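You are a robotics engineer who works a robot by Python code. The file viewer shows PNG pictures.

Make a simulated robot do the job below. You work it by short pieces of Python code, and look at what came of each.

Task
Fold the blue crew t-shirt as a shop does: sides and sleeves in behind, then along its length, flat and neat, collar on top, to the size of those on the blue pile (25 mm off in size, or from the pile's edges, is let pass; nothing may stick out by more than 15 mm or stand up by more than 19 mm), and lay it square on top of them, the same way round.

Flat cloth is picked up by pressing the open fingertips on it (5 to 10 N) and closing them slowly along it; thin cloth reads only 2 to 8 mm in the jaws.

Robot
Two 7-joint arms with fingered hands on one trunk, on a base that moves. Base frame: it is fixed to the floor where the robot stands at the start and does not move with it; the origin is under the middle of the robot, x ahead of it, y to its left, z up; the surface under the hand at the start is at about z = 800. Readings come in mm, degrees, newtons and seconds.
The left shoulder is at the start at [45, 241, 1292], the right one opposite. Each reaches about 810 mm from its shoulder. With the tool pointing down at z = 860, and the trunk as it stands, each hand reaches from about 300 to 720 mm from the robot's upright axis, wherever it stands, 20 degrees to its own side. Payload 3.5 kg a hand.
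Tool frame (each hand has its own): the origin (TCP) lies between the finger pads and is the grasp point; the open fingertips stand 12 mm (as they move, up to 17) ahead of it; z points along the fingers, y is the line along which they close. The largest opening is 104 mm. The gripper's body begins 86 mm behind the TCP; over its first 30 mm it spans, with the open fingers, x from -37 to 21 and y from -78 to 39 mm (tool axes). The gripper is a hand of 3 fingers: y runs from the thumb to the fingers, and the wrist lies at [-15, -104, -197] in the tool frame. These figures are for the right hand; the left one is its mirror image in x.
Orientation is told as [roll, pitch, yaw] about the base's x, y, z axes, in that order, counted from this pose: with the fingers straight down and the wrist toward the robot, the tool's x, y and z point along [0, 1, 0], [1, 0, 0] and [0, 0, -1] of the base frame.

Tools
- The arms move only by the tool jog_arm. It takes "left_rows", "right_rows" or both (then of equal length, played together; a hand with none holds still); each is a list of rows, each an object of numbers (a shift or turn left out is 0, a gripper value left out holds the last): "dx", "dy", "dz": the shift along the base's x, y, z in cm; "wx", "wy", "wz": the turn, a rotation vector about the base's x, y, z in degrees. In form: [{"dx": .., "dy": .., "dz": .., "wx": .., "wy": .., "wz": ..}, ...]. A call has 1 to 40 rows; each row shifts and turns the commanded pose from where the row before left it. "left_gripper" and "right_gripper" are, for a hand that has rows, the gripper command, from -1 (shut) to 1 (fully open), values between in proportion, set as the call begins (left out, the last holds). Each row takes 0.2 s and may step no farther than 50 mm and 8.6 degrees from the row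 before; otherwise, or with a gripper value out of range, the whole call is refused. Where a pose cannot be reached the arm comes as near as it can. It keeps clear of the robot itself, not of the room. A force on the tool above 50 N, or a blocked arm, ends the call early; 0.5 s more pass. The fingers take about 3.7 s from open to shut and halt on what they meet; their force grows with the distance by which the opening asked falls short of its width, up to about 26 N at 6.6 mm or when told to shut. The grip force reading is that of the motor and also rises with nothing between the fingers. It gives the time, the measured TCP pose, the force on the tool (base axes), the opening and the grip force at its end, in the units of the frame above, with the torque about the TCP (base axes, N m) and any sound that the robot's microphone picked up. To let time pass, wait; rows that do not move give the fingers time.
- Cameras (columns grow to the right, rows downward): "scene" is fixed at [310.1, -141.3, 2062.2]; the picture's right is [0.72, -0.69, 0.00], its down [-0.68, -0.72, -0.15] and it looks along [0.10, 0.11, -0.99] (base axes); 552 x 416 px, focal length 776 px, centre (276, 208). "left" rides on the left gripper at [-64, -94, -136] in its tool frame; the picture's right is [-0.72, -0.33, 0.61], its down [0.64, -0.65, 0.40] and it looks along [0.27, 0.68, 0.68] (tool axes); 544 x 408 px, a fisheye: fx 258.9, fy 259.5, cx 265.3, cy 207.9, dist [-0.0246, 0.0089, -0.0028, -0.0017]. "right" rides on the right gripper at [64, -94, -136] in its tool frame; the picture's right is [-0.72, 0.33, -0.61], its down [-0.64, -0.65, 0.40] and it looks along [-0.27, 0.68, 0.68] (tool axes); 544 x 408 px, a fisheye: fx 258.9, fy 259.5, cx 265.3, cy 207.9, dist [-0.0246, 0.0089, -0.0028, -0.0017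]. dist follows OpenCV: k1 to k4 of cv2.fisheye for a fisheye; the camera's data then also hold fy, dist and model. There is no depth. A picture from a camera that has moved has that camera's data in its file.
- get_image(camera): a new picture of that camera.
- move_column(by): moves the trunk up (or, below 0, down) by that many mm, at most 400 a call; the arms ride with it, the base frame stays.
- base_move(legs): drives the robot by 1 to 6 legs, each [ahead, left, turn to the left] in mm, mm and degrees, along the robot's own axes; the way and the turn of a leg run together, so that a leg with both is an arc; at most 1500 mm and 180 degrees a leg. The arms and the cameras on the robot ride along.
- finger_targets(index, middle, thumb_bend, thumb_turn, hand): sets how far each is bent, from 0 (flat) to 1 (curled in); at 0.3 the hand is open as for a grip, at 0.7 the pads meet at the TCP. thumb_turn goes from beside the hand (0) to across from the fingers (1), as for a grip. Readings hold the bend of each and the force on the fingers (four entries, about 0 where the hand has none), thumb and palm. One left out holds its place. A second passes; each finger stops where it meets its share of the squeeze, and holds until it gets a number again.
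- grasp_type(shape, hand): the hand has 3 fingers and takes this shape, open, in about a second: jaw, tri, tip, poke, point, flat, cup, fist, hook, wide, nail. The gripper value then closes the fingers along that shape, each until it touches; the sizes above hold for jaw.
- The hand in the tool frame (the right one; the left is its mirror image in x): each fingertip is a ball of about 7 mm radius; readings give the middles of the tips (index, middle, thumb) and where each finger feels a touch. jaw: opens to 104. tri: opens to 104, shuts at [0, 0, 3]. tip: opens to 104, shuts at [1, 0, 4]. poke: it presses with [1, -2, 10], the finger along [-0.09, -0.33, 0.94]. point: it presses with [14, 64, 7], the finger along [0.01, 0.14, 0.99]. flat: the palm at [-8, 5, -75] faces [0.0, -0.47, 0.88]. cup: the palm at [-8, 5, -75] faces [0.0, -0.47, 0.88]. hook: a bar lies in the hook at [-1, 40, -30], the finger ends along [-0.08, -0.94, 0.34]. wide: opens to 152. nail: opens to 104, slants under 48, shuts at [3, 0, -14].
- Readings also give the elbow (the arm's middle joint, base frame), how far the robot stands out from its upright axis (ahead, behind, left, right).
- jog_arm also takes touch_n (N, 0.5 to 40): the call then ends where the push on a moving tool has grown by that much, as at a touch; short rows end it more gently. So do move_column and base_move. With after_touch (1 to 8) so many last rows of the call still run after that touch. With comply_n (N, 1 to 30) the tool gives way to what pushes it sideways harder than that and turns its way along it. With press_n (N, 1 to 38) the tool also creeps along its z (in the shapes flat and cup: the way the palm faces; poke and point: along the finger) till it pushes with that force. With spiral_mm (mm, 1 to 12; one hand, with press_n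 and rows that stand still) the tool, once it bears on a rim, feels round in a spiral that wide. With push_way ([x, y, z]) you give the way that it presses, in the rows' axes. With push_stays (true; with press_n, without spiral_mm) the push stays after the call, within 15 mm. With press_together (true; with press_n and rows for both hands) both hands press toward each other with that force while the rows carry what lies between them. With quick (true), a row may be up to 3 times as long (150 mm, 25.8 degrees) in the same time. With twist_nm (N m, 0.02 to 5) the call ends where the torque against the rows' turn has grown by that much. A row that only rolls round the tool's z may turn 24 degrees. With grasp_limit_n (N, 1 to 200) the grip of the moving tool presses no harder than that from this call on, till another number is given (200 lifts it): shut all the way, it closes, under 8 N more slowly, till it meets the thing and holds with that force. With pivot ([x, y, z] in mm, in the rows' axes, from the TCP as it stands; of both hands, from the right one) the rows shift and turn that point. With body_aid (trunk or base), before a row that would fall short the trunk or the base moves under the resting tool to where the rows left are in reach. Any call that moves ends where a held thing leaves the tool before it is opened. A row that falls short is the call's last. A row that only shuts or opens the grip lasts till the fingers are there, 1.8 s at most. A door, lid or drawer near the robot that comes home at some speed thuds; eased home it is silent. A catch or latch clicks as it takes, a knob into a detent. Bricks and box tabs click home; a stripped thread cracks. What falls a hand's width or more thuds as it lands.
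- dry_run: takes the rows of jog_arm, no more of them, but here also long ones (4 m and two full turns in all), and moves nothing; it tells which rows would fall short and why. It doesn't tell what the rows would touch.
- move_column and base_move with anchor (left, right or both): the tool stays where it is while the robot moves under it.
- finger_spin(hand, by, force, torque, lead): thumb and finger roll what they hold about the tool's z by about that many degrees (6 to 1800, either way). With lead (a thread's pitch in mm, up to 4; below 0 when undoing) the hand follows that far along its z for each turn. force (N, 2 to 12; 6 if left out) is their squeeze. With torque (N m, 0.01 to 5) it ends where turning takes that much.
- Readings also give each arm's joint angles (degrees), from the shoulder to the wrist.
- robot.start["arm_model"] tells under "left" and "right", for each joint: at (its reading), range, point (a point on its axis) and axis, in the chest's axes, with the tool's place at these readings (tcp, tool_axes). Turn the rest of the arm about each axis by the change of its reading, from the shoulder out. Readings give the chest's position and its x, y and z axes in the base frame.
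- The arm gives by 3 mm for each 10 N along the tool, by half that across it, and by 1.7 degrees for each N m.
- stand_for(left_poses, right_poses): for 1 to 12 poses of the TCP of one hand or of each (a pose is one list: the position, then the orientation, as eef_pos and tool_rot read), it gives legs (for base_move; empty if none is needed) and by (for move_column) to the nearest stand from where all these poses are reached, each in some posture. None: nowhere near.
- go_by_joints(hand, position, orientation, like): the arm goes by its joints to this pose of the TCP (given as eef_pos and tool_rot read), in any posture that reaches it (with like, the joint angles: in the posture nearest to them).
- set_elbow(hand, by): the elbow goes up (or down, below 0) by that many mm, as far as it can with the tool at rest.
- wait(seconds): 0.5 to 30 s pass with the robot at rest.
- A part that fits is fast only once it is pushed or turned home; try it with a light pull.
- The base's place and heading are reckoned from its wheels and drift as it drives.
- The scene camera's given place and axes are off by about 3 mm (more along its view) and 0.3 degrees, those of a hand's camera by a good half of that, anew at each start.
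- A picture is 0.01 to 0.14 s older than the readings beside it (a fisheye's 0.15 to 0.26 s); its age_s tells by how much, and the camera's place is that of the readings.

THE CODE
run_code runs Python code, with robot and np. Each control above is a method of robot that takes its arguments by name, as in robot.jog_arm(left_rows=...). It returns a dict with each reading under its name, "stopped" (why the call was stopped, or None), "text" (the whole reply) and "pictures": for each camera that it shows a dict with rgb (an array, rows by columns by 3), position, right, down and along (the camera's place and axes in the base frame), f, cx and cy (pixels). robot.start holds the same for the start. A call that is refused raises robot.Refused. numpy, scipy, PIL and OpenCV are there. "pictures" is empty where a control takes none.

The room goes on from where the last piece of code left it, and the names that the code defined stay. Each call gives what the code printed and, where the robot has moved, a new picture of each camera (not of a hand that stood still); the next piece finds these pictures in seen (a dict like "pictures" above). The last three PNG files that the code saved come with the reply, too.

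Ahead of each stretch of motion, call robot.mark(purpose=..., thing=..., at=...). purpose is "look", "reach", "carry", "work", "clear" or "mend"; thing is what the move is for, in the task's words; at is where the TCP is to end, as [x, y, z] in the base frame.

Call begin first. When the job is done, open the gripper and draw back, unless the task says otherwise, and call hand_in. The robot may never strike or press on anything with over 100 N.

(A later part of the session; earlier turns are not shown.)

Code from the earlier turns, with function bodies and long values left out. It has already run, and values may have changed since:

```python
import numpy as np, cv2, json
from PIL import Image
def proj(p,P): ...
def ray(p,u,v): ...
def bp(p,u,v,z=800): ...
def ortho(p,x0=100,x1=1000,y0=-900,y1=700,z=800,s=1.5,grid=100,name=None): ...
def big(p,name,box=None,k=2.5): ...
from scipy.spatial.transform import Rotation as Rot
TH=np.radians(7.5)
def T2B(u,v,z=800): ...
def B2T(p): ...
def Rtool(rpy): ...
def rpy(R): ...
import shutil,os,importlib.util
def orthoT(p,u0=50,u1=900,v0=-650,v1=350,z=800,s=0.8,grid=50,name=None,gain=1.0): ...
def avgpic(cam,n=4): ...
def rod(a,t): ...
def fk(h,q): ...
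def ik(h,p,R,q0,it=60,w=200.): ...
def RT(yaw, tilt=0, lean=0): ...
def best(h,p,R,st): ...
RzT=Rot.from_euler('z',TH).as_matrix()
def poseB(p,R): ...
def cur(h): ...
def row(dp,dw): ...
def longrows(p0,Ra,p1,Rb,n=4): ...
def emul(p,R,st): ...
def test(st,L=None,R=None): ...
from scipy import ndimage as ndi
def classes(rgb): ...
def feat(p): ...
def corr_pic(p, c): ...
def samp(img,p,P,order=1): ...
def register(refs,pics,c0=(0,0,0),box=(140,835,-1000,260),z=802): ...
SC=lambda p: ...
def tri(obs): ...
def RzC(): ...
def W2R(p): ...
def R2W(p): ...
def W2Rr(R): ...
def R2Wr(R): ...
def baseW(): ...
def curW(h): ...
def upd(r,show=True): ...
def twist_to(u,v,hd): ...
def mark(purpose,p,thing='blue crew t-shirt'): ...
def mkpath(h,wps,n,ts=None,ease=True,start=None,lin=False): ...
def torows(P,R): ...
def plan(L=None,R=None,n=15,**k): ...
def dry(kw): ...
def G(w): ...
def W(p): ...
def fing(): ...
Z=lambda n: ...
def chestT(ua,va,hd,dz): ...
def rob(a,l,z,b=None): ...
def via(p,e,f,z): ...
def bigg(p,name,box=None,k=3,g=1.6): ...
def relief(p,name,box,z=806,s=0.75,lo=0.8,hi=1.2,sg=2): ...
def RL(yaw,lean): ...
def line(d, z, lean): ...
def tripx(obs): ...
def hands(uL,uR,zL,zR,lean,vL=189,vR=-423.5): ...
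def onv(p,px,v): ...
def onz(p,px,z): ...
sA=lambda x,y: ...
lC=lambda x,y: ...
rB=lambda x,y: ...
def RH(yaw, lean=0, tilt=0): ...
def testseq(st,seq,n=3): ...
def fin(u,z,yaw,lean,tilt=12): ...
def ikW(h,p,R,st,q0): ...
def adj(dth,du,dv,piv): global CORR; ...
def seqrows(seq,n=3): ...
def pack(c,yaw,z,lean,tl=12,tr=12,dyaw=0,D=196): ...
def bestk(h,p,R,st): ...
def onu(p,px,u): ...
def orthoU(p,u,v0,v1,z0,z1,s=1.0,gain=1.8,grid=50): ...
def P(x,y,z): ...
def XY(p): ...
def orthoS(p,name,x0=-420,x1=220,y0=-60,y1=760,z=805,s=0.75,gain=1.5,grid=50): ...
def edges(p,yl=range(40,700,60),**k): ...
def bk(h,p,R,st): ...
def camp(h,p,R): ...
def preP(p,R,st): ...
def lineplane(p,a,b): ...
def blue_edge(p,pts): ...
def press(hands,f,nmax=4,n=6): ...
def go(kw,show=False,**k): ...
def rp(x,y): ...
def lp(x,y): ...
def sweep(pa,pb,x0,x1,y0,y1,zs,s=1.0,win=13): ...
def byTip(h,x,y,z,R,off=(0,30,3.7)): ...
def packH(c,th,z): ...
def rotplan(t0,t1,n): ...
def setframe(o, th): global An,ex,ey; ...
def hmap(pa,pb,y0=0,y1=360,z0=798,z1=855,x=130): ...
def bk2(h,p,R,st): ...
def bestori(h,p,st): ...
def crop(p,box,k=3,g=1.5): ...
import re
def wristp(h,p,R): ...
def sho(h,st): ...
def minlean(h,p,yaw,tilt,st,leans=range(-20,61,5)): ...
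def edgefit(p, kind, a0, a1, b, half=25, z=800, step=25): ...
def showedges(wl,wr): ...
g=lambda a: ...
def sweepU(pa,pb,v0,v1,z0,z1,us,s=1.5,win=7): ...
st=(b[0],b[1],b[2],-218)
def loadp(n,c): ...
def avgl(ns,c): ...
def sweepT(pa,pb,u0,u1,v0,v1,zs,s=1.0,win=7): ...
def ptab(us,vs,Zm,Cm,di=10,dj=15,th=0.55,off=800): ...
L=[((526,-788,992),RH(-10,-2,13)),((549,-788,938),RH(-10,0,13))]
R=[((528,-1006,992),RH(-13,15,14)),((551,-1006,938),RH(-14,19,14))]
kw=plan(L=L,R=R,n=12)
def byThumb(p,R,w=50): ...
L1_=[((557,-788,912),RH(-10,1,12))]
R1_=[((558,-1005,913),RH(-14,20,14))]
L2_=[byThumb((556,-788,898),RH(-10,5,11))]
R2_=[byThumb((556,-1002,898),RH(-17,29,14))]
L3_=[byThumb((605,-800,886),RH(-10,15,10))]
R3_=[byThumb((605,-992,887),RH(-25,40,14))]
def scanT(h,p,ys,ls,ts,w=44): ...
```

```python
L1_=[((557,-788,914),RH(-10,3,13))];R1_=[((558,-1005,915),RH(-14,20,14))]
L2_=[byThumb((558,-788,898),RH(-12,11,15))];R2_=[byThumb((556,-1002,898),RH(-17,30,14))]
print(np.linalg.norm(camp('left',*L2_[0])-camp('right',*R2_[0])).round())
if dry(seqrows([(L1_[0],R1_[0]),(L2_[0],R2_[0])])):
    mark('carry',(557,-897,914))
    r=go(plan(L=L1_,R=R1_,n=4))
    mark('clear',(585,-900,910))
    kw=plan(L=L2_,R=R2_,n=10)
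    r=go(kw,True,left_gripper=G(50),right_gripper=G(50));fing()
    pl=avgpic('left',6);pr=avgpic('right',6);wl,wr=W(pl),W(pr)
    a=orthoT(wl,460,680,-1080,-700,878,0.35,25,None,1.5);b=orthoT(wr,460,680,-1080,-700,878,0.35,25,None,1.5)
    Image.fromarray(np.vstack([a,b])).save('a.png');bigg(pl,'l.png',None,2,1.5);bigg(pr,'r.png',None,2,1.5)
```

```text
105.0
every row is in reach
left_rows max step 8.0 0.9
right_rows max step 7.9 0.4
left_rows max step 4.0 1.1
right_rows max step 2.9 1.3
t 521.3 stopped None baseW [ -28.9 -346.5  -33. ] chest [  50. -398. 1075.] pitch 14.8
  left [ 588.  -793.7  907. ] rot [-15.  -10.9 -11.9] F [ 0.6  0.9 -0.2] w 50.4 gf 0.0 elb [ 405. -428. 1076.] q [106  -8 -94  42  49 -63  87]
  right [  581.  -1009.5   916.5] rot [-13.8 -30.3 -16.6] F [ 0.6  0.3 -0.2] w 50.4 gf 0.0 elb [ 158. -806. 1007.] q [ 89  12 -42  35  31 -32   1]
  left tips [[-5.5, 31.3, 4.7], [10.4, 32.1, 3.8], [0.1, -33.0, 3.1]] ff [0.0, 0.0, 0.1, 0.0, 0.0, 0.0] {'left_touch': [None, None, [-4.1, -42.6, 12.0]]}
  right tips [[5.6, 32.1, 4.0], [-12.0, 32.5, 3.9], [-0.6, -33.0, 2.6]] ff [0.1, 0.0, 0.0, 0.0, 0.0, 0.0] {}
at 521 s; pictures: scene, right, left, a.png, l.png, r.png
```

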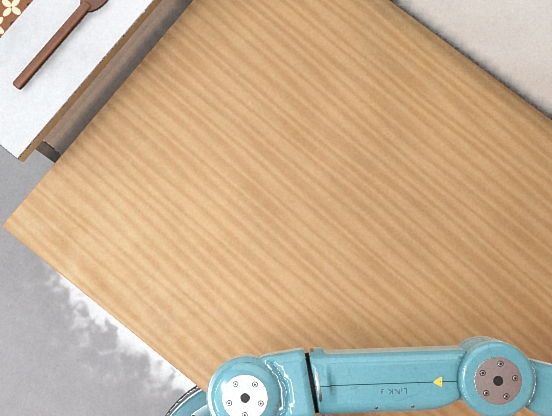

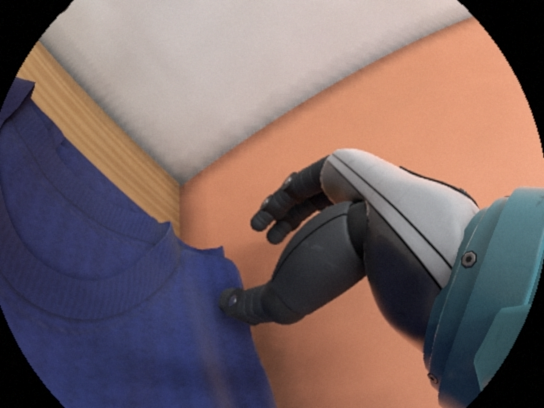

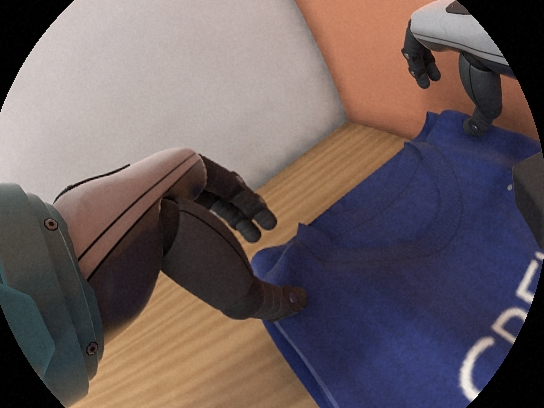

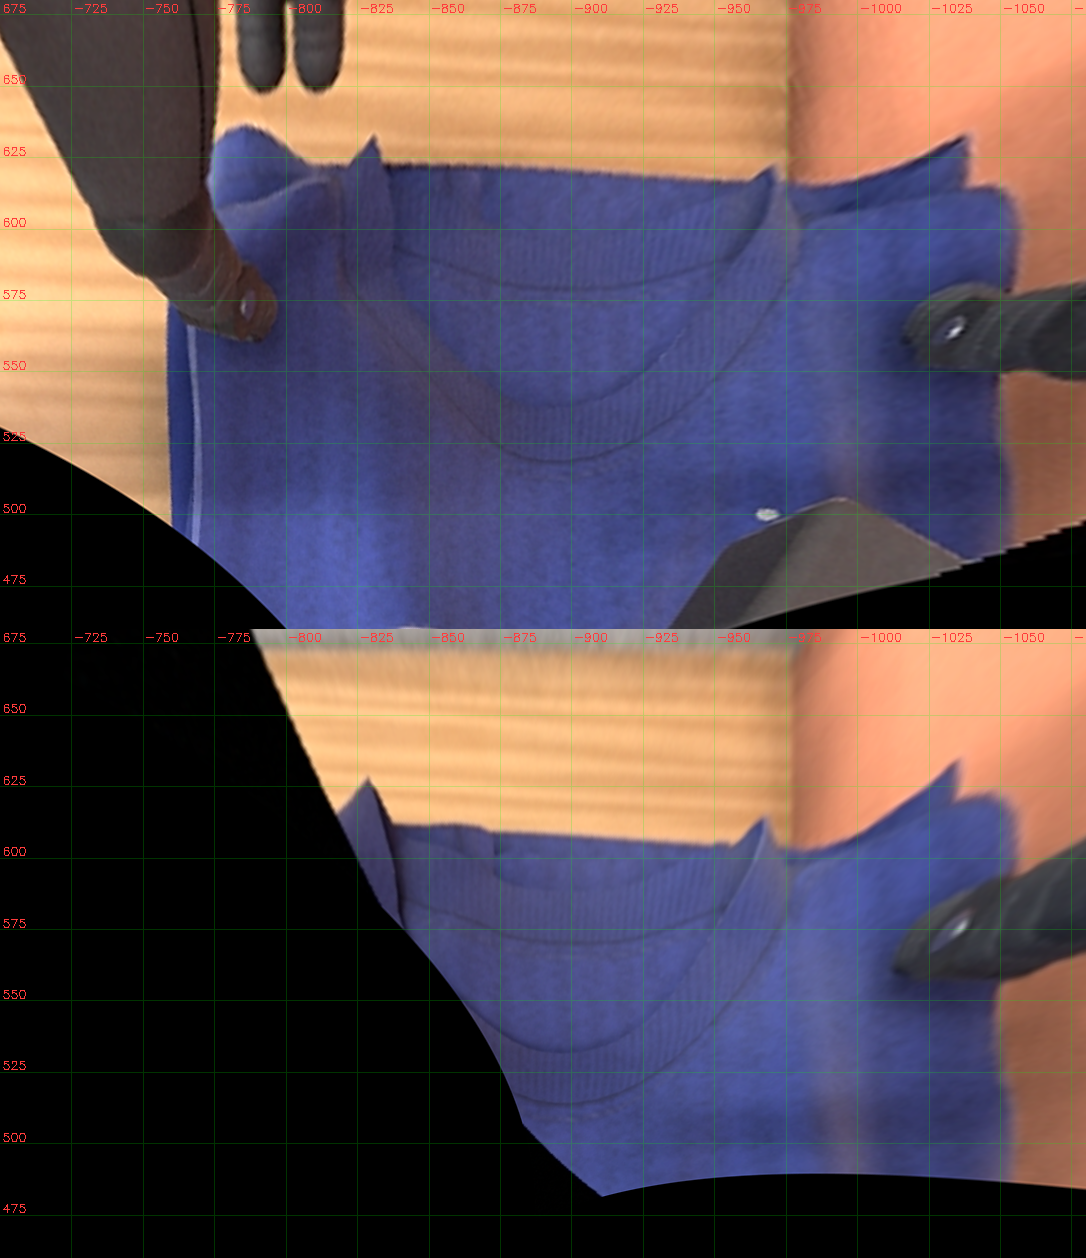

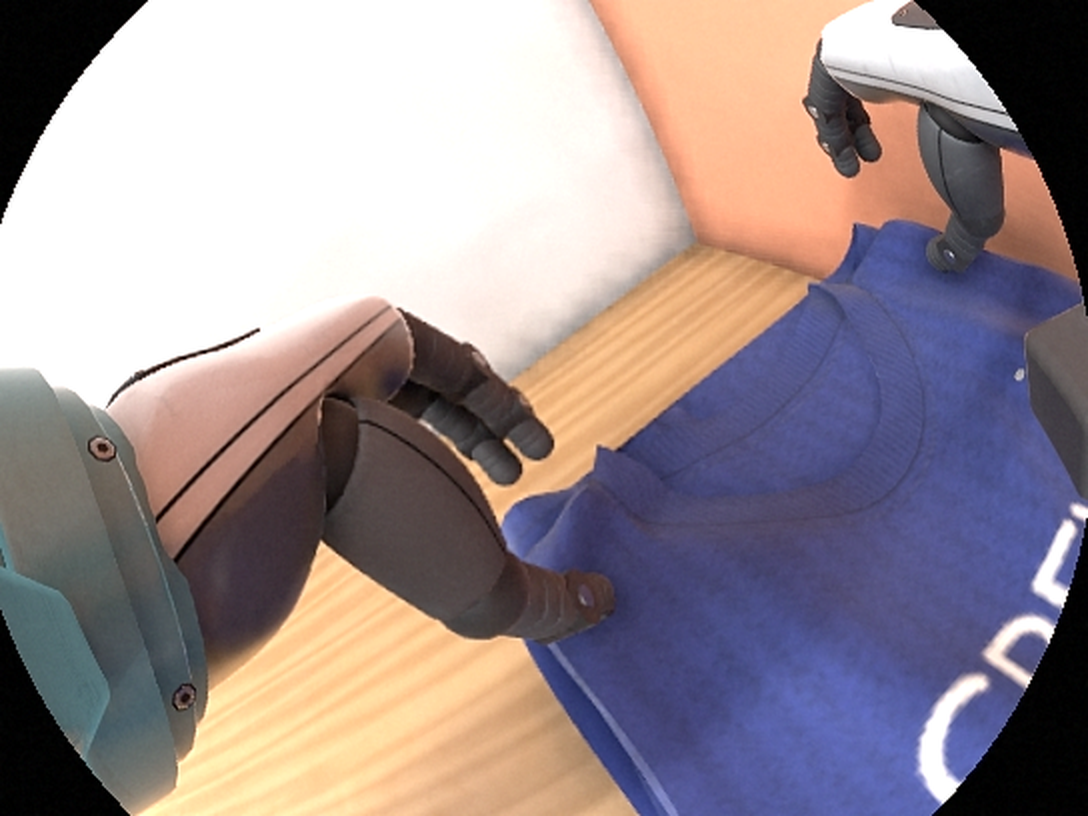

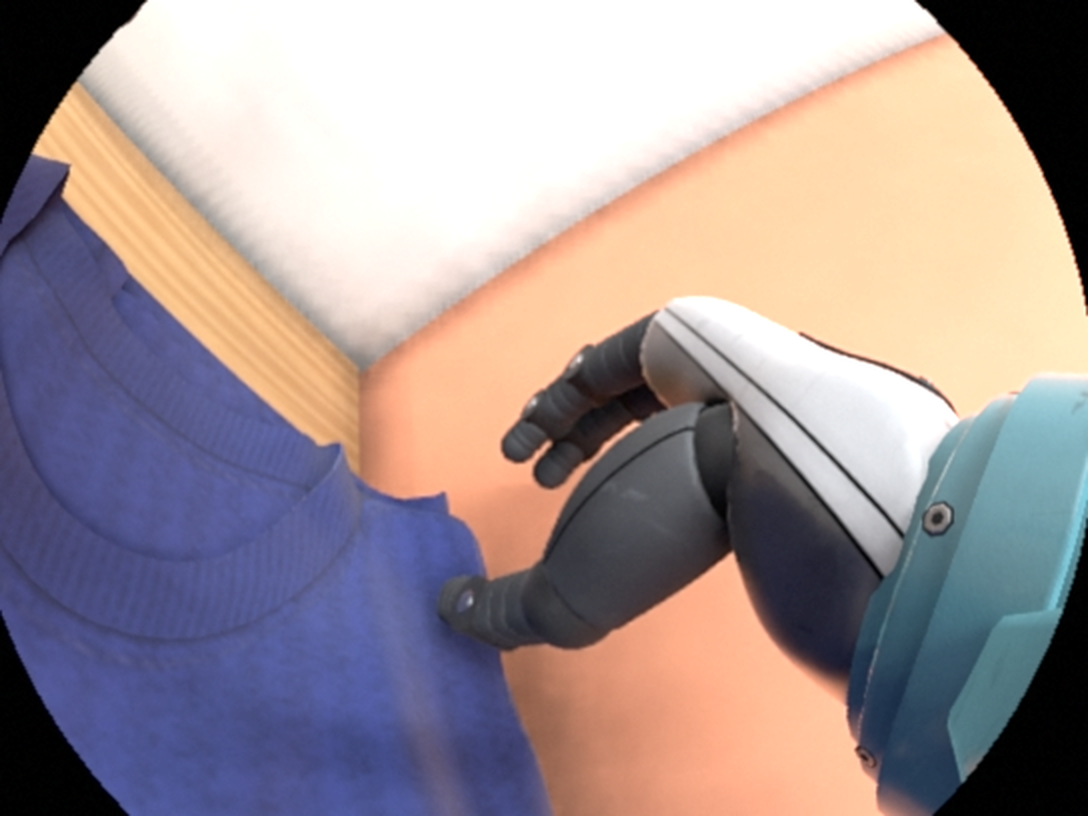

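```python
print(B2T(np.array(wl['position'])),B2T(np.array(wr['position'])))
ptab(*sweepT(wl,wr,490,630,-1045,-815,np.arange(845,925,1.0),win=5),di=8,dj=12,th=0.5)
print('tipL',tripx([(wl,(299,222)),(wr,(35,82))]))
print('tipR',tripx([(wl,(404.5,142.5)),(wr,(170,222))]))
print('hem corner R',tripx([(wl,(427.5,112)),(wr,(222.5,246.5))]))
print('shoulder R',tripx([(wl,(446,110)),(wr,(232,262))]))
```

```text
[ 465.38694935 -795.46646818 1033.7       ] [ 473.54038742 -878.91400527  969.5       ]
   v  820  832  844  856  868  880  892  904  916  928  940  952  964  976  988 1000 1012 1024 1036
 625    .    .   99  101  101  100  100  100   99   92   92   92   96   96   98  124  124   73   97
 617    .    .    .    .  101   88  100    .    .    .   94   93  100  112  124  124  124  121   87
 609    .    .    .    .    .   91   45   48   49   62   96   95  122   99    .   69   70  121   88
 601   82  110    .  105  105  104   46   51   51   54   56   61   82  123    .    .   69  121   86
 593    .    .    .  106  106   45  104  103  103   55   58   62   78    .    .    .   70   78   54
 585    .    .    .   45    .   45    .    .    .    .    .   75   79   73    .   78   85    .   56
 577    .    .    .   45    .    .    .    .    .    .   68   77   78   74    .  123  117   68   56
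 569    .    .    .   48    .   71   69    .    .    .   63   73   73   75    .  122   75   72   55
 561    .    .  101    .    .    .   70   70   72    .   65   74   71    .  124   81   77   74   67
 553    .    .  100    .  115  114   71   45   56   59   64   73   72    .  124   84   80   76   74
 545    .    .    .    .   65    .   94   51   56   60   63   65   73   97  124   87   84   81   77
 537    .    .    .    .  105    .    .    .   45   53   63    .    .  100  124  109  104   77   79
 529    .    .    .  105   78    .    .    .   45   56   64    .    .    .  124  124  105   58   52
 521    .    .    .  111    .    .    .    .    .    .   84  110  102   93   84  124   69   64   54
 513    .    .    .    .    .    .    .    .    .  124  119  112  103   95   87  124   74   68   84
 505    .    .    .    .    .    .    .    .    .    .   79    .  105   98   91   84   74   87   84
 497    .    .    .    .    .    .  101    .    .    .    .    .   64   58   47   78    .    .   84
tipL (array([ 628. , -829.6,  880.1]), [array([0.5, 2.3]), array([ 2.8, -1.3])])
tipR (array([ 628.6, -976.8,  869.3]), [array([-0.1,  1.2]), array([ 1.5, -0.4])])
hem corner R (array([  626.2, -1028.1,   882.7]), [array([-0.2,  0.7]), array([ 1., -0.])])
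shoulder R (array([  593.1, -1016.1,   897.1]), [array([-0.6,  2.2]), array([ 3.3, -0.1])])
at 521 s; pictures: none, as the robot has not moved
```

```python
L=[((580,-792,950),RH(-12,11,15)),((500,-775,1020),RH(-10,3,12)),((400,-765,1060),RH(-8,0,12))]
R=[((570,-1006,955),RH(-17,28,14)),((495,-1000,1020),RH(-12,12,13)),((400,-1000,1060),RH(-5,-3,12))]
kw=plan(L=L,R=R,n=14)
if dry(kw):
    mark('clear',(400,-882,1060))
    r=go(kw,True)
    pl=avgpic('left',8);pr=avgpic('right',8);wl,wr=W(pl),W(pr)
    a=orthoT(wl,240,680,-1080,-710,876,0.5,25,None,1.5);b=orthoT(wr,240,680,-1080,-710,876,0.5,25,None,1.5)
    Image.fromarray(np.hstack([a,b])).save('a.png');bigg(pl,'l.png',None,2,1.5);bigg(pr,'r.png',None,2,1.5)
    print(B2T(np.array(wl['position'])),B2T(np.array(wr['position'])))
    ptab(*sweepT(wl,wr,275,635,-1045,-750,np.arange(845,915,1.0),win=8),di=15,dj=15,th=0.45)
```

```text
left_rows max step 23.2 1.8
right_rows max step 21.1 3.4
every row is in reach
t 524.8 stopped None baseW [ -28.9 -346.5  -33. ] chest [  50. -397. 1076.] pitch 14.7
  left [ 400.7 -765.1 1060.2] rot [-12.   -0.1  -8.2] F [ 1.3  0.5 -0.1] w 50.4 gf 0.0 elb [ 365. -428. 1192.] q [129 -13 -87  60  73 -94  99]
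  right [ 399.9 -999.2 1059.7] rot [-12.2   3.   -5.3] F [-0.  -0.3  0.2] w 50.4 gf 0.0 elb [ 101. -860. 1104.] q [107  27 -42  50  54 -92 -20]
[ 302.90449498 -786.34385776 1205.6       ] [ 320.66020688 -900.29461332 1183.7       ]
   v  755  770  785  800  815  830  845  860  875  890  905  920  935  950  965  980  995 1010 1025 1040
 630    .    .    .   90   96   95   94   94   93   97   97   96   95   95   98   83   75   64   61   53
 615    .    .    .   97  105  108  107  107  106  104  102  107  107  107  105   94   75   69   54   57
 600   49    .    .  103   82    .    .    .  114  114  114  114  114  114  114   98   74   78   89   60
 585   55    .    .   52   85    .   85    .    .    .  114  114  114   78   78   78   81   92   92   90
 570   60    .    .   86   86    .    .   78   74   71  114   70   72   72   75   77   82   45   89   87
 555   62    .    .   87   88   58    .    .   75   73   72   72   71   72   73   78   85   91   89   87
 540   62    .    .   89   91   92    .    .  104  104   73   70   68   70   77   83   87   93   90   86
 525   63   64    .   91   92   94   91    .    .  103  104    .   70   74   85   87   89   93   87   81
 510   62   61    .   90   92   95   91   85   91    .    .    .   75   79   90   90   91   94   89  104
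 495   60   60    .   88   93   97   92   84   78   76   74   77   82   82   93   93   96   56   55  114
 480   61   61    .   83   85   99   96  111   83   79    .   83   84   85   95   95   98   59   56    .
 465   63   62    .   84   88   86    .  114   93    .  112   86   84   91   93   98   98   61   57  114
 450   66   64    .   88   90   89    .   93   90   83    .   85   84   92   93   95   98   59   55  114
 435   70    .    .   91   93   94   95   94   88   85    .   86   84   92   93   94   97   56   53   46
 420   71   70   46    .   96   99    .   95   92   89    .   87   84   92   93   95   97    .   52  109
 405   71   70    .   87   80   72    .   97   93    .    .   89   85   93   94   99   97    .    .  114
 390    .    .   87   90   85   79    .  104  100   76   72   95   94   90   86  101   98    .    .  109
 375    .    .    .   89    .   82  104  104  103   79   93   98   98   91   92   96   96    .    .   72
 360    .    .    .    .    .    .    .  113  108    .    .  106   99   99  100   96   96    .    .   72
 345    .    .    .    .    .    .  114  114  114  114  114  114  114  114  105   98   96    .    .   78
 330    .    .   97    .    .    .    .  114  114  114  114  114  114  114  114    .   97    .    .   78
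 315    .    .    .    .    .    .    .    .  114  114  114   90   93   98   98   98   96   55   51   76
 300    .    .    .    .    .    .    .    .  106  114  114  114  114  114  114  103   95    .    .   75
 285    .    .    .    .    .    .    .    .   96  110  113  114  113  113  110   98   84    .    .    .
at 525 s; pictures: scene, right, left, a.png, l.png, r.png
```

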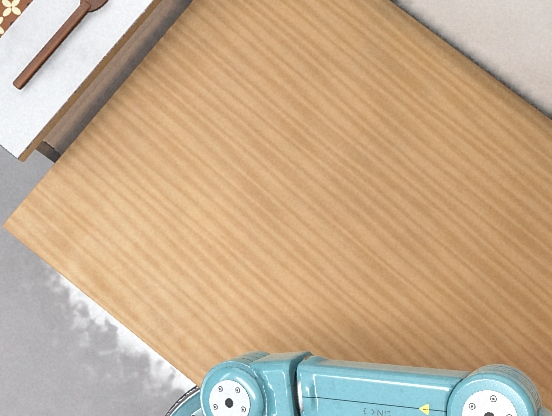

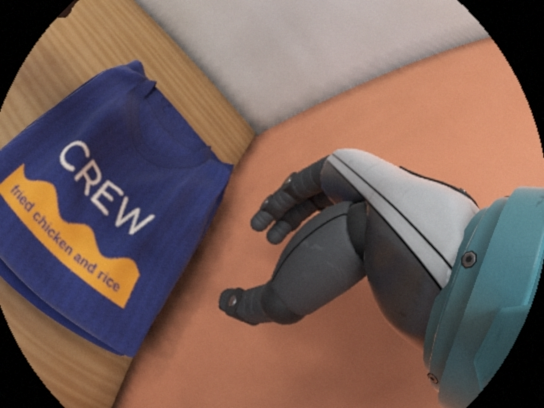

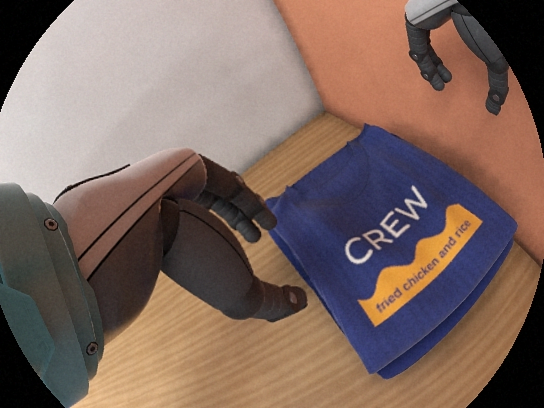

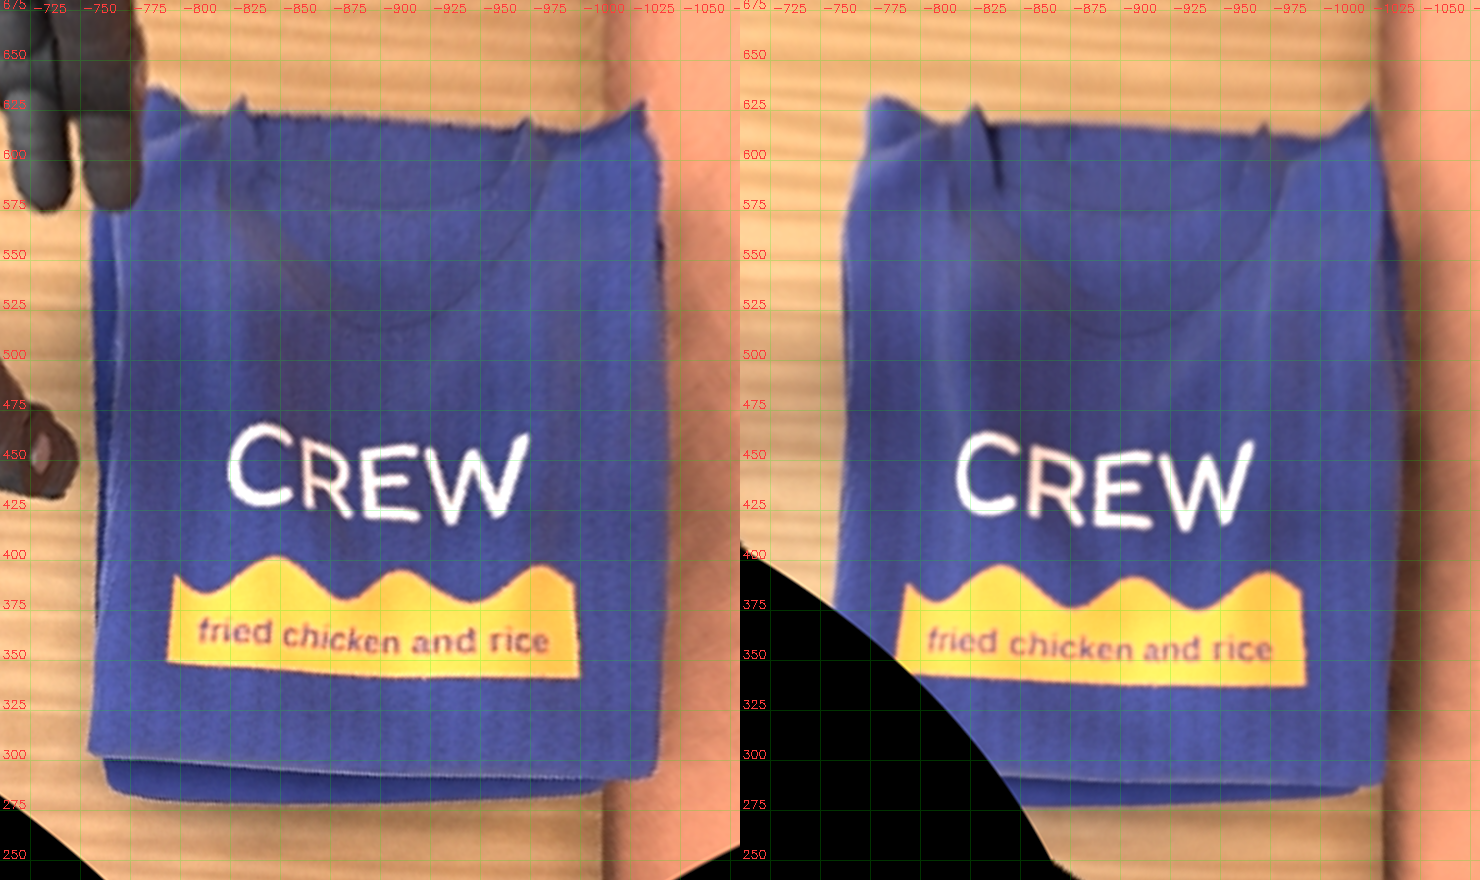

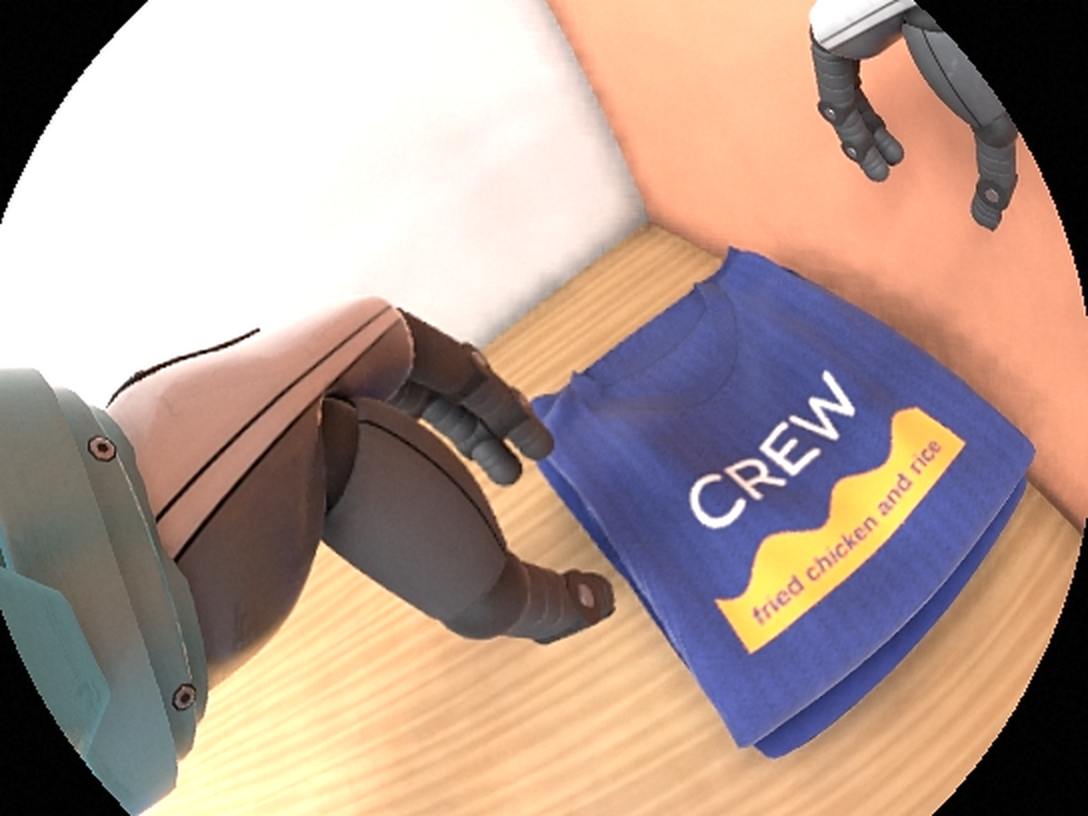

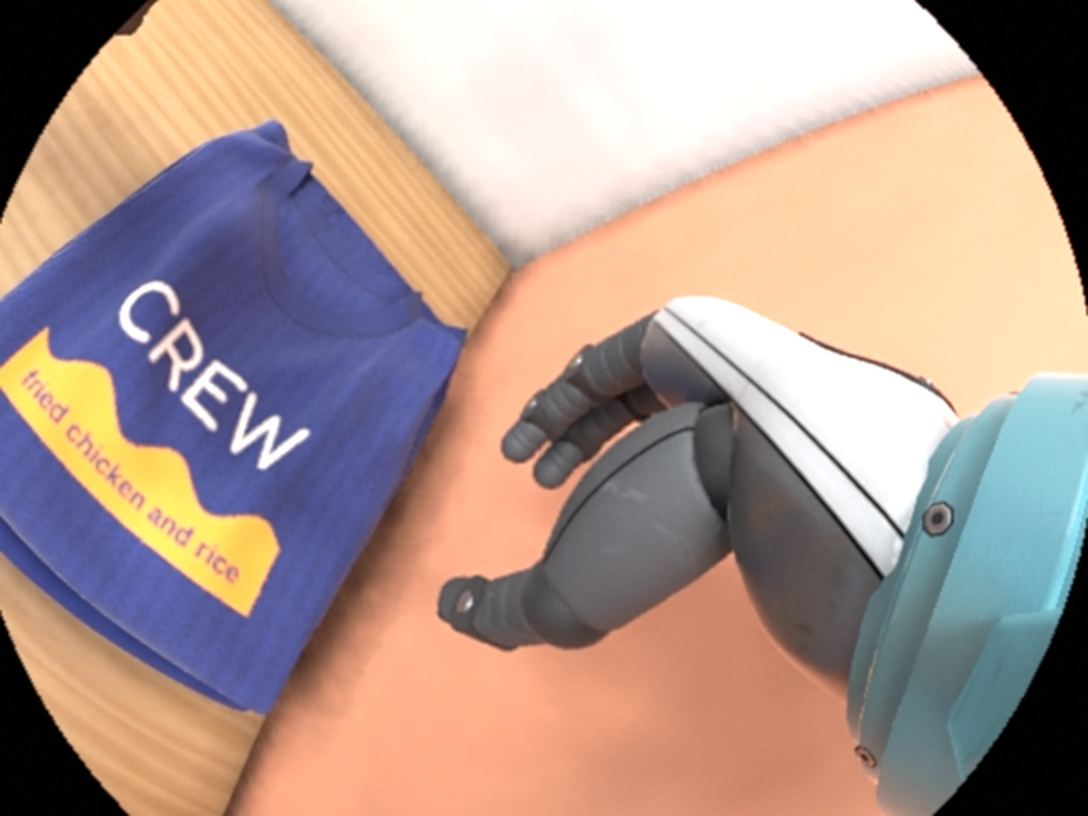

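```python
pl=avgpic('left',16);pr=avgpic('right',16);wl,wr=W(pl),W(pr)
def rotcam(p,w):
    Rm=Rot.from_rotvec(RzT@np.array(w,float),degrees=True).as_matrix();q=dict(p)
    for k in ('right','down','along'): q[k]=Rm@np.array(p[k])
    return q
# take out the cameras' mismatch across the baseline, on the print
best_=None
for wv in np.arange(-0.8,0.81,0.1):
    us,vs,Zm,Cm=sweepT(wl,rotcam(wr,(0,wv,0)),335,465,-995,-810,np.arange(876,905,2.0),s=1.5,win=6)
    if best_ is None or Cm.mean()>best_[0]: best_=(Cm.mean(),wv)
print(best_)
wr2=rotcam(wr,(0,best_[1],0))
def sweepS(pa,pb,u0,u1,v0,v1,zs,s=1.0,win=7,lam=0.02):
    us=np.arange(u1,u0,-s);vs=np.arange(v1,v0,-s);U,V=np.meshgrid(us,vs,indexing='ij');C=[]
    X=U*np.cos(TH)-V*np.sin(TH);Y=U*np.sin(TH)+V*np.cos(TH)
    G_=[np.log(p['rgb'].astype(np.float32).mean(2)+5) for p in (pa,pb)]
    for z in zs:
        im=[]
        for p,g0 in zip((pa,pb),G_):
            uv=proj(p,np.stack([X,Y,np.full_like(X,z)],-1)).astype(np.float32)
            g=cv2.remap(g0,uv[...,0]-0.5,uv[...,1]-0.5,cv2.INTER_CUBIC)
            d=ndi.gaussian_filter(g,1.2,order=(0,1));d=d-ndi.gaussian_filter(d,5)
            im.append(d/np.sqrt(ndi.gaussian_filter(d*d,3)+1e-7))
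        f=lambda a:ndi.gaussian_filter(a,(win*1.5,win*0.8))
        C.append(f(im[0]*im[1])/np.sqrt(f(im[0]**2)*f(im[1]**2)+1e-12))
    C=np.array(C);return us,vs,np.array(zs)[C.argmax(0)],C.max(0)
us,vs,Zm,Cm=sweepS(wl,wr2,275,635,-1045,-750,np.arange(852,912,1.0))
ptab(us,vs,Zm,Cm,15,15,0.35)
def showH(us,vs,Zm,Cm,p,name,lo=860,hi=905,th=0.35):
    col=cv2.applyColorMap(np.clip((Zm-lo)/(hi-lo)*255,0,255).astype(np.uint8),cv2.COLORMAP_TURBO)[...,::-1].copy();col[Cm<th]=0
    o=orthoT(p,us[-1]-1,us[0],vs[-1]-1,vs[0],885,1.0,50,None,1.6)
    Image.fromarray(cv2.resize(np.hstack([col,o[:col.shape[0],:col.shape[1]]]),None,fx=2.4,fy=2.4,interpolation=cv2.INTER_CUBIC)).save(name)
showH(us,vs,Zm,Cm,wr2,'h.png')
showedges(wl,wr2)
```

```text
(np.float32(0.9626538), np.float64(-0.6000000000000001))
   v  755  770  785  800  815  830  845  860  875  890  905  920  935  950  965  980  995 1010 1025 1040
 630    .   70   94   81   54   83    .   88    .    .    .   67   63    .    .   74    .   88   52  104
 615    .   69    .    .   88   84   83   76    .   72   70   70    .    .   80    .    .    .   52   90
 600    .    .   69   54   90   85   84   77   75   71   70    .    .   84   83   80    .   88   86   90
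 585   61    .   57   55   89   83   77   76   74   71   69   68   70    .   83   81   83   90   88   88
 570   65   69   59   91   88   54   78   77   74   72   70   69   72   77   79   81   82   91   88   82
 555   66   71   93   91   89   59    .   78   73   71   71   70   74   77   79   82   85   52   88   81
 540   65  103   92   91   92   60   58   52  104  103   72  103   76   76   81   85   88   92   89   78
 525   65  106   92   92   93   96   59   52   77  104  102   73   77   78   85   88   90   94   90   52
 510   65   61   91   90   94   97   58   85   78   74   73   74   79   81   88   91   90   95   52   64
 495   64  105   89   87   93   98   93   85   79   76   75   77   82   83   91   93   57   55   53   64
 480   63  102   86   86    .   99   94   86   80   78   77   81   83   85   95   95   95   98   58   64
 465   65   59   86   84  111   98   94   88   81   80   81   83   84   85   97   97   97   98   58   62
 450   70   96   86   84   88   95   95   91   84   83   84   84   84   88   97   98   98   97   53   61
 435   74   95   87   84   88   94   97   93   87   86   87   84   84   92   97   97   96   97   52  101
 420   75    .   88   84   87   94   98   96   90   88   88   85   85   93   98   95   95   97   52  103
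 405   74    .   89   85   87   93   97   97   93   89   88   85   87   96   98   94   95   97   53   52
 390   75    .   90   87   88   93   96   97   94   90   87   85   90   98   98   93   95   97  103   52
 375    .    .   90   89   91   95   95   93   92   88   86   89   94  100   98   94   95   97  104   76
 360    .    .    .   90   92   95   95   92   89   86   85   92   96  100   99   96   96   97   56   76
 345    .    .    .    .    .   95   94   91   88   85   85   91   96  100   99   96   96   96   54   77
 330    .    .    .    .    .   54   94   90   87   85   86   90   95   99   98   97   96   96   52   77
 315    .    .    .    .    .    .   53   90   88   87   87   90   93   96   97   96   96   96   52   77
 300    .    .    .    .    .    .    .   89   88   87   88   88   92   92   93   95   96   94   52   76
 285    .    .    .    .    .    .    .    .   89   88   52   87    .    .    .    .   97    .    .   77
L ('u', -1040, -880, 837) slope deg 0.9 [841 840 842 842 842 842 843]
L ('u', -1040, -760, 130) slope deg 0.17 [105 152 138 108 108 152 142 152 152 152 105 105]
L ('v', 150, 240, -1068) slope deg 12.72 [-1093 -1046 -1080 -1063]
L ('v', 720, 810, -1068) slope deg -0.11 [-1064 -1064 -1064 -1064]
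R ('u', -1040, -480, 837) slope deg -2.72 [852 850 850 850 850 850 851 851 852 851 850 852 851 850 850 850 849 849
 849 852 812 812 812]
R ('u', -1040, -880, 128) slope deg 11.34 [103 103 150 148 128 114 150]
R ('v', 150, 240, -1068) slope deg 17.07 [-1093 -1052 -1068 -1063]
R ('v', 660, 810, -1068) slope deg -0.53 [-1067 -1063 -1062 -1063 -1064 -1064 -1068]
at 525 s; pictures: h.png
```

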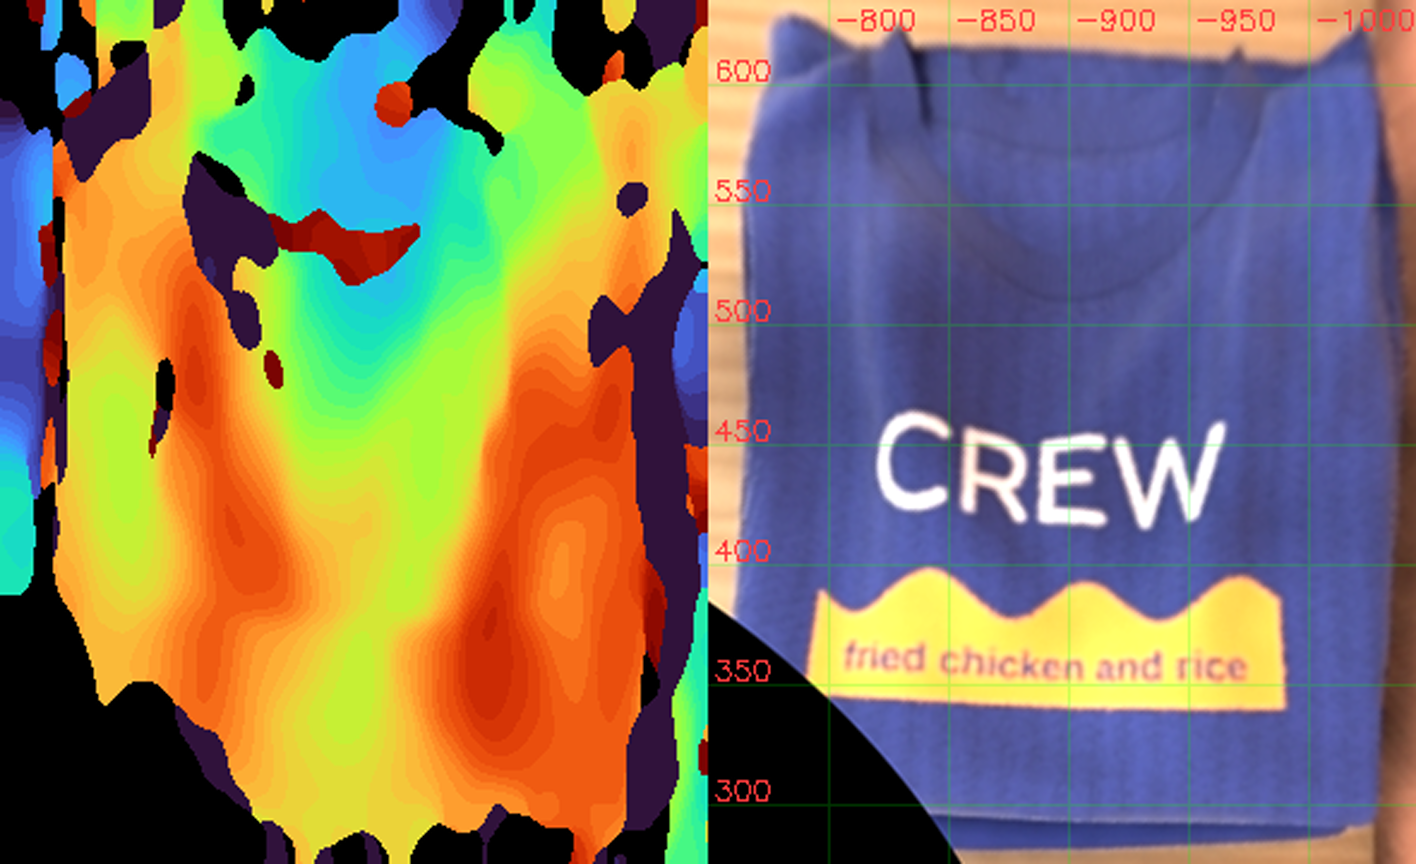

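```python
fs=sorted(os.listdir('pics'));items=[]
for f in fs:
    m=re.match(r'(\d+)_(left|right)\.json',f)
    if m and int(m.group(1))>1284: items.append((int(m.group(1)),m.group(2)))
items.sort();groups={'left':[],'right':[]}
for n,c in items:
    j=json.load(open('pics/%03d_%s.json'%(n,c)));p_=np.array(j['position'])
    if groups[c] and np.linalg.norm(groups[c][-1][0]-p_)<0.8: groups[c][-1][1].append(n)
    else: groups[c].append((p_,[n]))
V={}
for c in groups:
    for i,(p_,ns) in enumerate(groups[c]):
        V[c[0]+str(i)]=W(avgl(ns[-8:],c));print(c[0]+str(i),R2W(p_).round(),ns[0],len(ns))
```

```text
l0 [ 170. -701. 1318.] 1285 11
l1 [ 172. -702. 1318.] 1307 7
l2 [ 184. -741. 1318.] 1321 7
l3 [ 214. -778. 1307.] 1336 7
l4 [ 310. -805. 1191.] 1351 7
l5 [ 390. -805. 1186.] 1366 7
l6 [ 451. -804. 1084.] 1381 8
l7 [ 465. -795. 1034.] 1399 7
l8 [ 303. -786. 1206.] 1414 25
r0 [ 199. -826. 1289.] 1289 11
r1 [ 200. -826. 1289.] 1313 7
r2 [ 217. -864. 1289.] 1327 7
r3 [ 235. -911. 1276.] 1342 7
r4 [ 342. -907. 1174.] 1357 7
r5 [ 394. -895. 1142.] 1372 7
r6 [ 451. -884. 1018.] 1387 8
r7 [ 474. -879.  969.] 1405 7
r8 [ 321. -900. 1184.] 1422 25
at 525 s; pictures: none, as the robot has not moved
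```

```python
def strip(k,z,u0=560,u1=680,g=1.6):
    im=orthoT(V[k],u0,u1,-1070,-730,z,0.45,20,None,g).copy();cv2.putText(im,f'{k} z{z}',(600,250),0,0.7,(255,255,0),2);return im
Image.fromarray(np.vstack([np.hstack([strip('r1',853),strip('r3',853)]),np.hstack([strip('r4',853),strip('l3',853)]),np.hstack([strip('l7',858),strip('r7',858)]),np.hstack([strip('l8',858),strip('r8',858)])])).save('a.png')
Image.fromarray(np.vstack([np.hstack([strip('l7',z),strip('r7',z)]) for z in (872,886)]+[np.hstack([strip('l8',z),strip('r8',z)]) for z in (872,886)])).save('b.png')
```

```text
at 525 s; pictures: a.png, b.png
```

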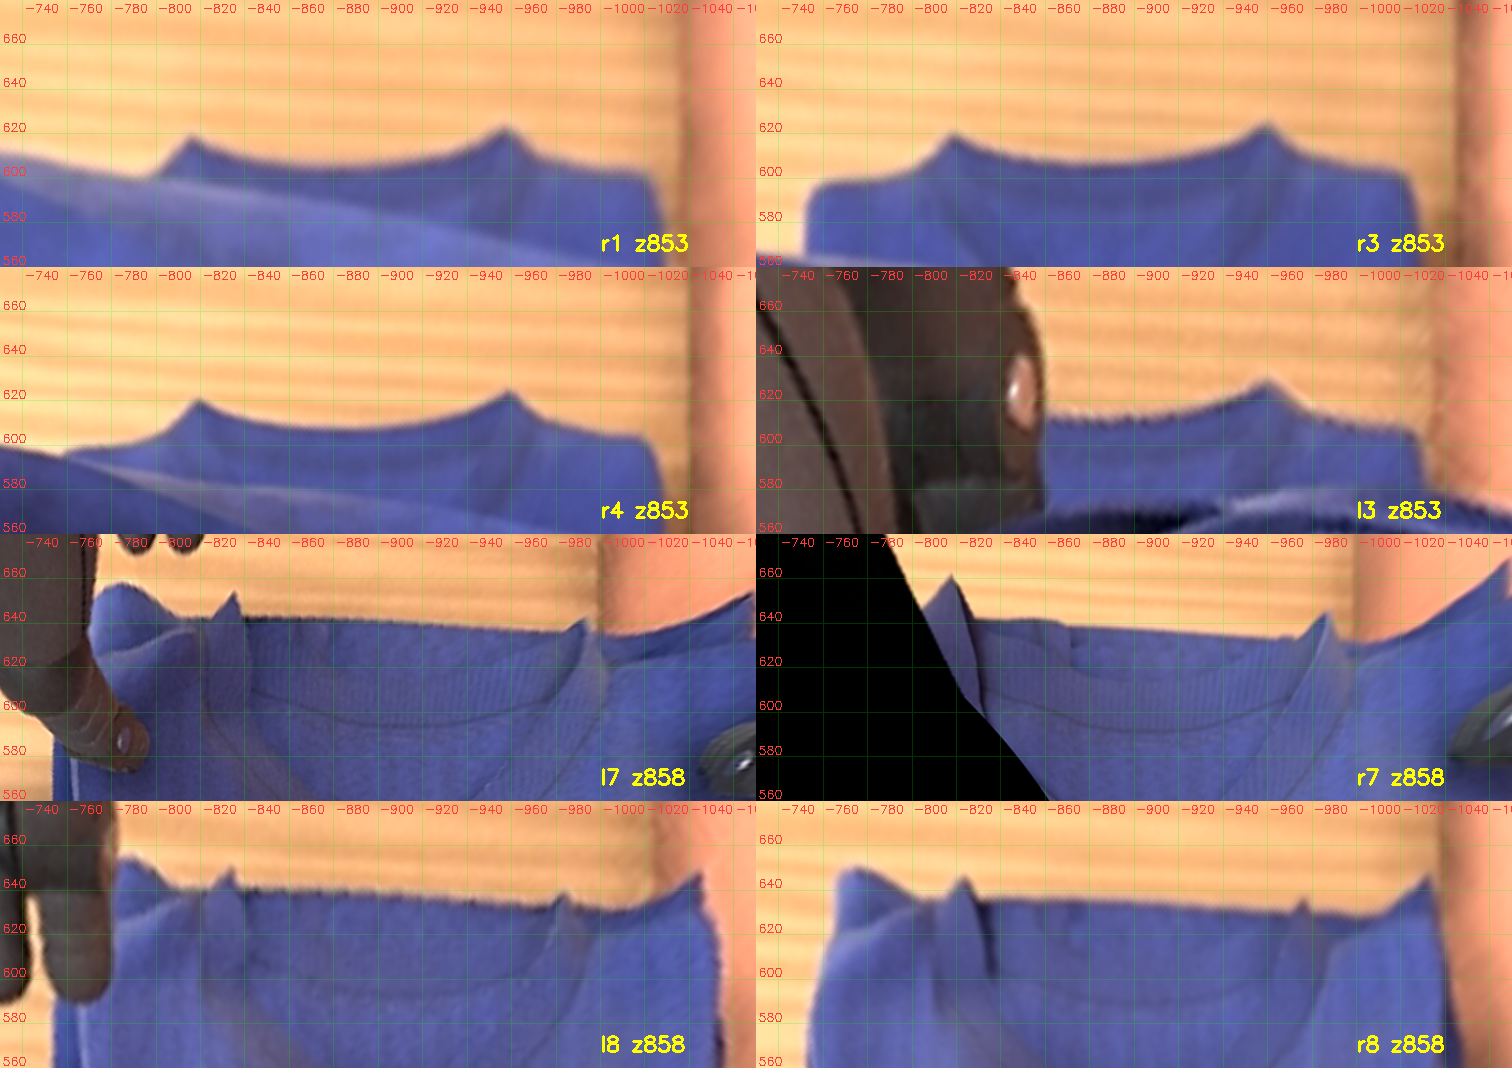

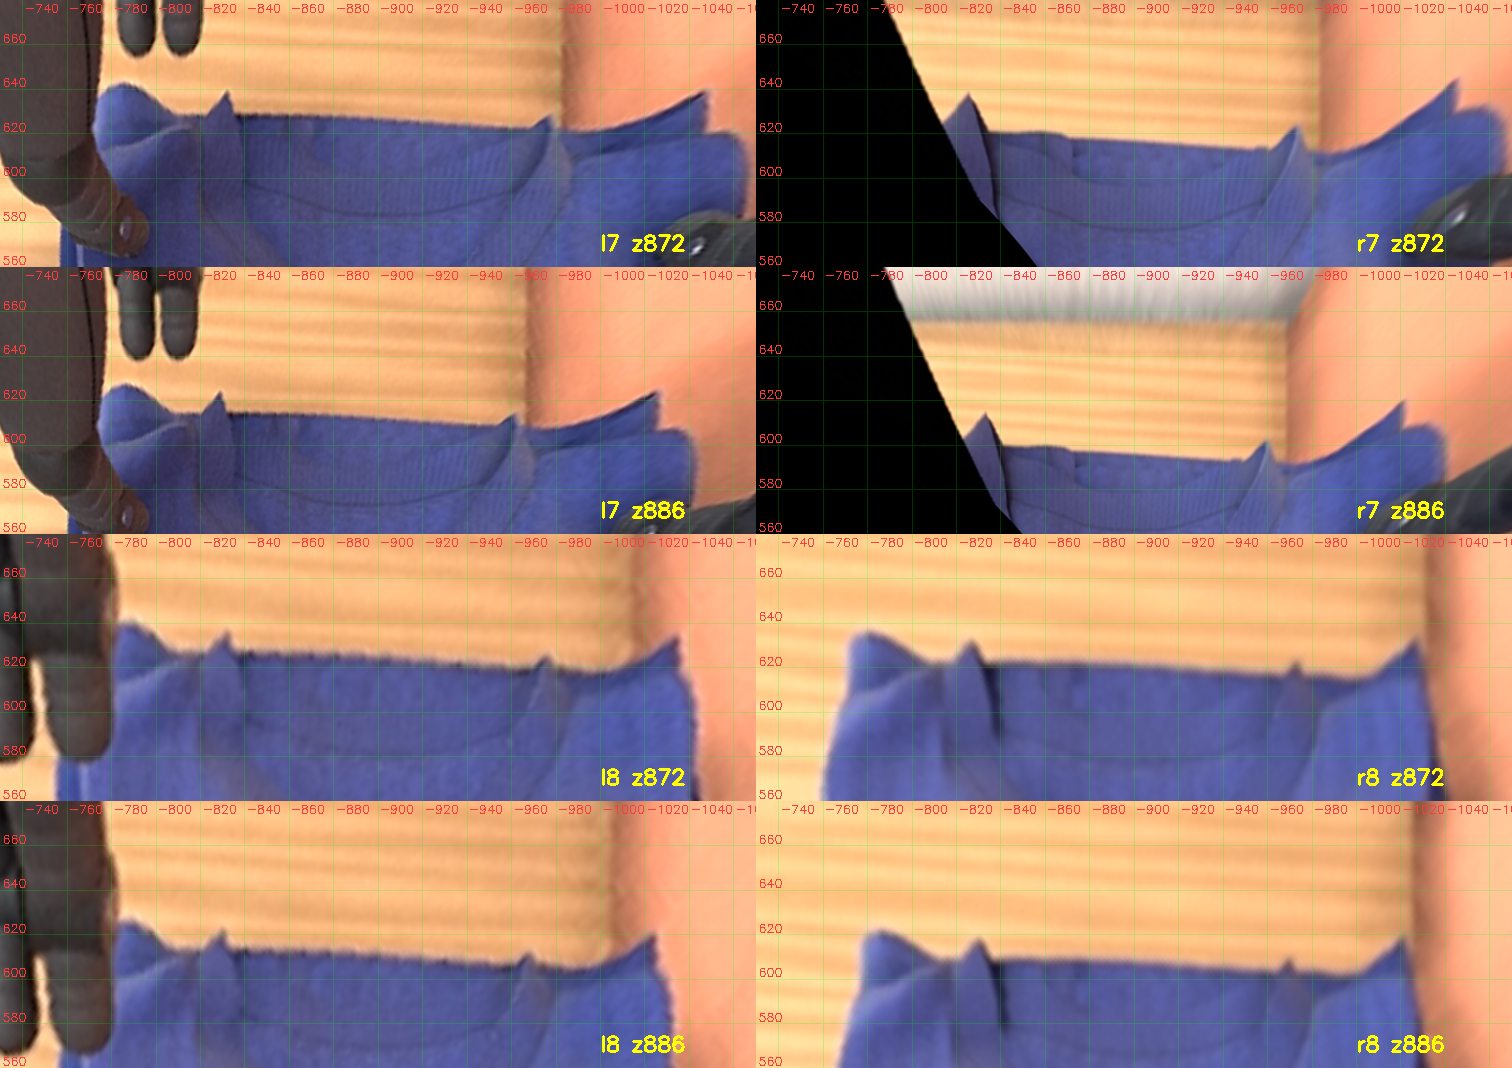

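```python
def okq(h,p,o): 
    q,e=bk2(h,p,RH(*o),st);return e<0.5
for p in ((324,-795,900),(300,-795,868)):
    print(p,[(y,ln,t) for y in (0,-15,-30,-45) for ln in (0,10,20) for t in (0,8,16) if okq('left',p,(y,ln,t))])
for p in ((312,-1000,900),(295,-1000,868)):
    print(p,[(y,ln,t) for y in (0,-15,-30) for ln in (0,10) for t in (0,8) if okq('right',p,(y,ln,t))])
```

```text
(324, -795, 900) [(-15, 0, 16), (-15, 10, 16), (-15, 20, 16), (-30, 0, 8), (-30, 0, 16), (-30, 10, 8), (-30, 10, 16), (-30, 20, 8), (-30, 20, 16), (-45, 0, 0), (-45, 0, 8), (-45, 0, 16), (-45, 10, 0), (-45, 10, 8), (-45, 10, 16), (-45, 20, 0), (-45, 20, 8), (-45, 20, 16)]
(300, -795, 868) [(-15, 0, 16), (-15, 10, 16), (-30, 0, 8), (-30, 0, 16), (-30, 10, 8), (-30, 10, 16), (-30, 20, 8), (-30, 20, 16), (-45, 0, 0), (-45, 0, 8), (-45, 0, 16), (-45, 10, 0), (-45, 10, 8), (-45, 10, 16), (-45, 20, 0), (-45, 20, 8), (-45, 20, 16)]
(312, -1000, 900) [(0, 0, 0), (0, 0, 8), (0, 10, 0), (0, 10, 8), (-15, 0, 0), (-15, 0, 8), (-15, 10, 0), (-15, 10, 8), (-30, 0, 0), (-30, 0, 8), (-30, 10, 0), (-30, 10, 8)]
(295, -1000, 868) [(0, 0, 0), (0, 0, 8), (0, 10, 0), (0, 10, 8), (-15, 0, 0), (-15, 0, 8), (-15, 10, 0), (-15, 10, 8), (-30, 0, 0), (-30, 0, 8), (-30, 10, 0), (-30, 10, 8)]
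at 525 s; pictures: none, as the robot has not moved
```

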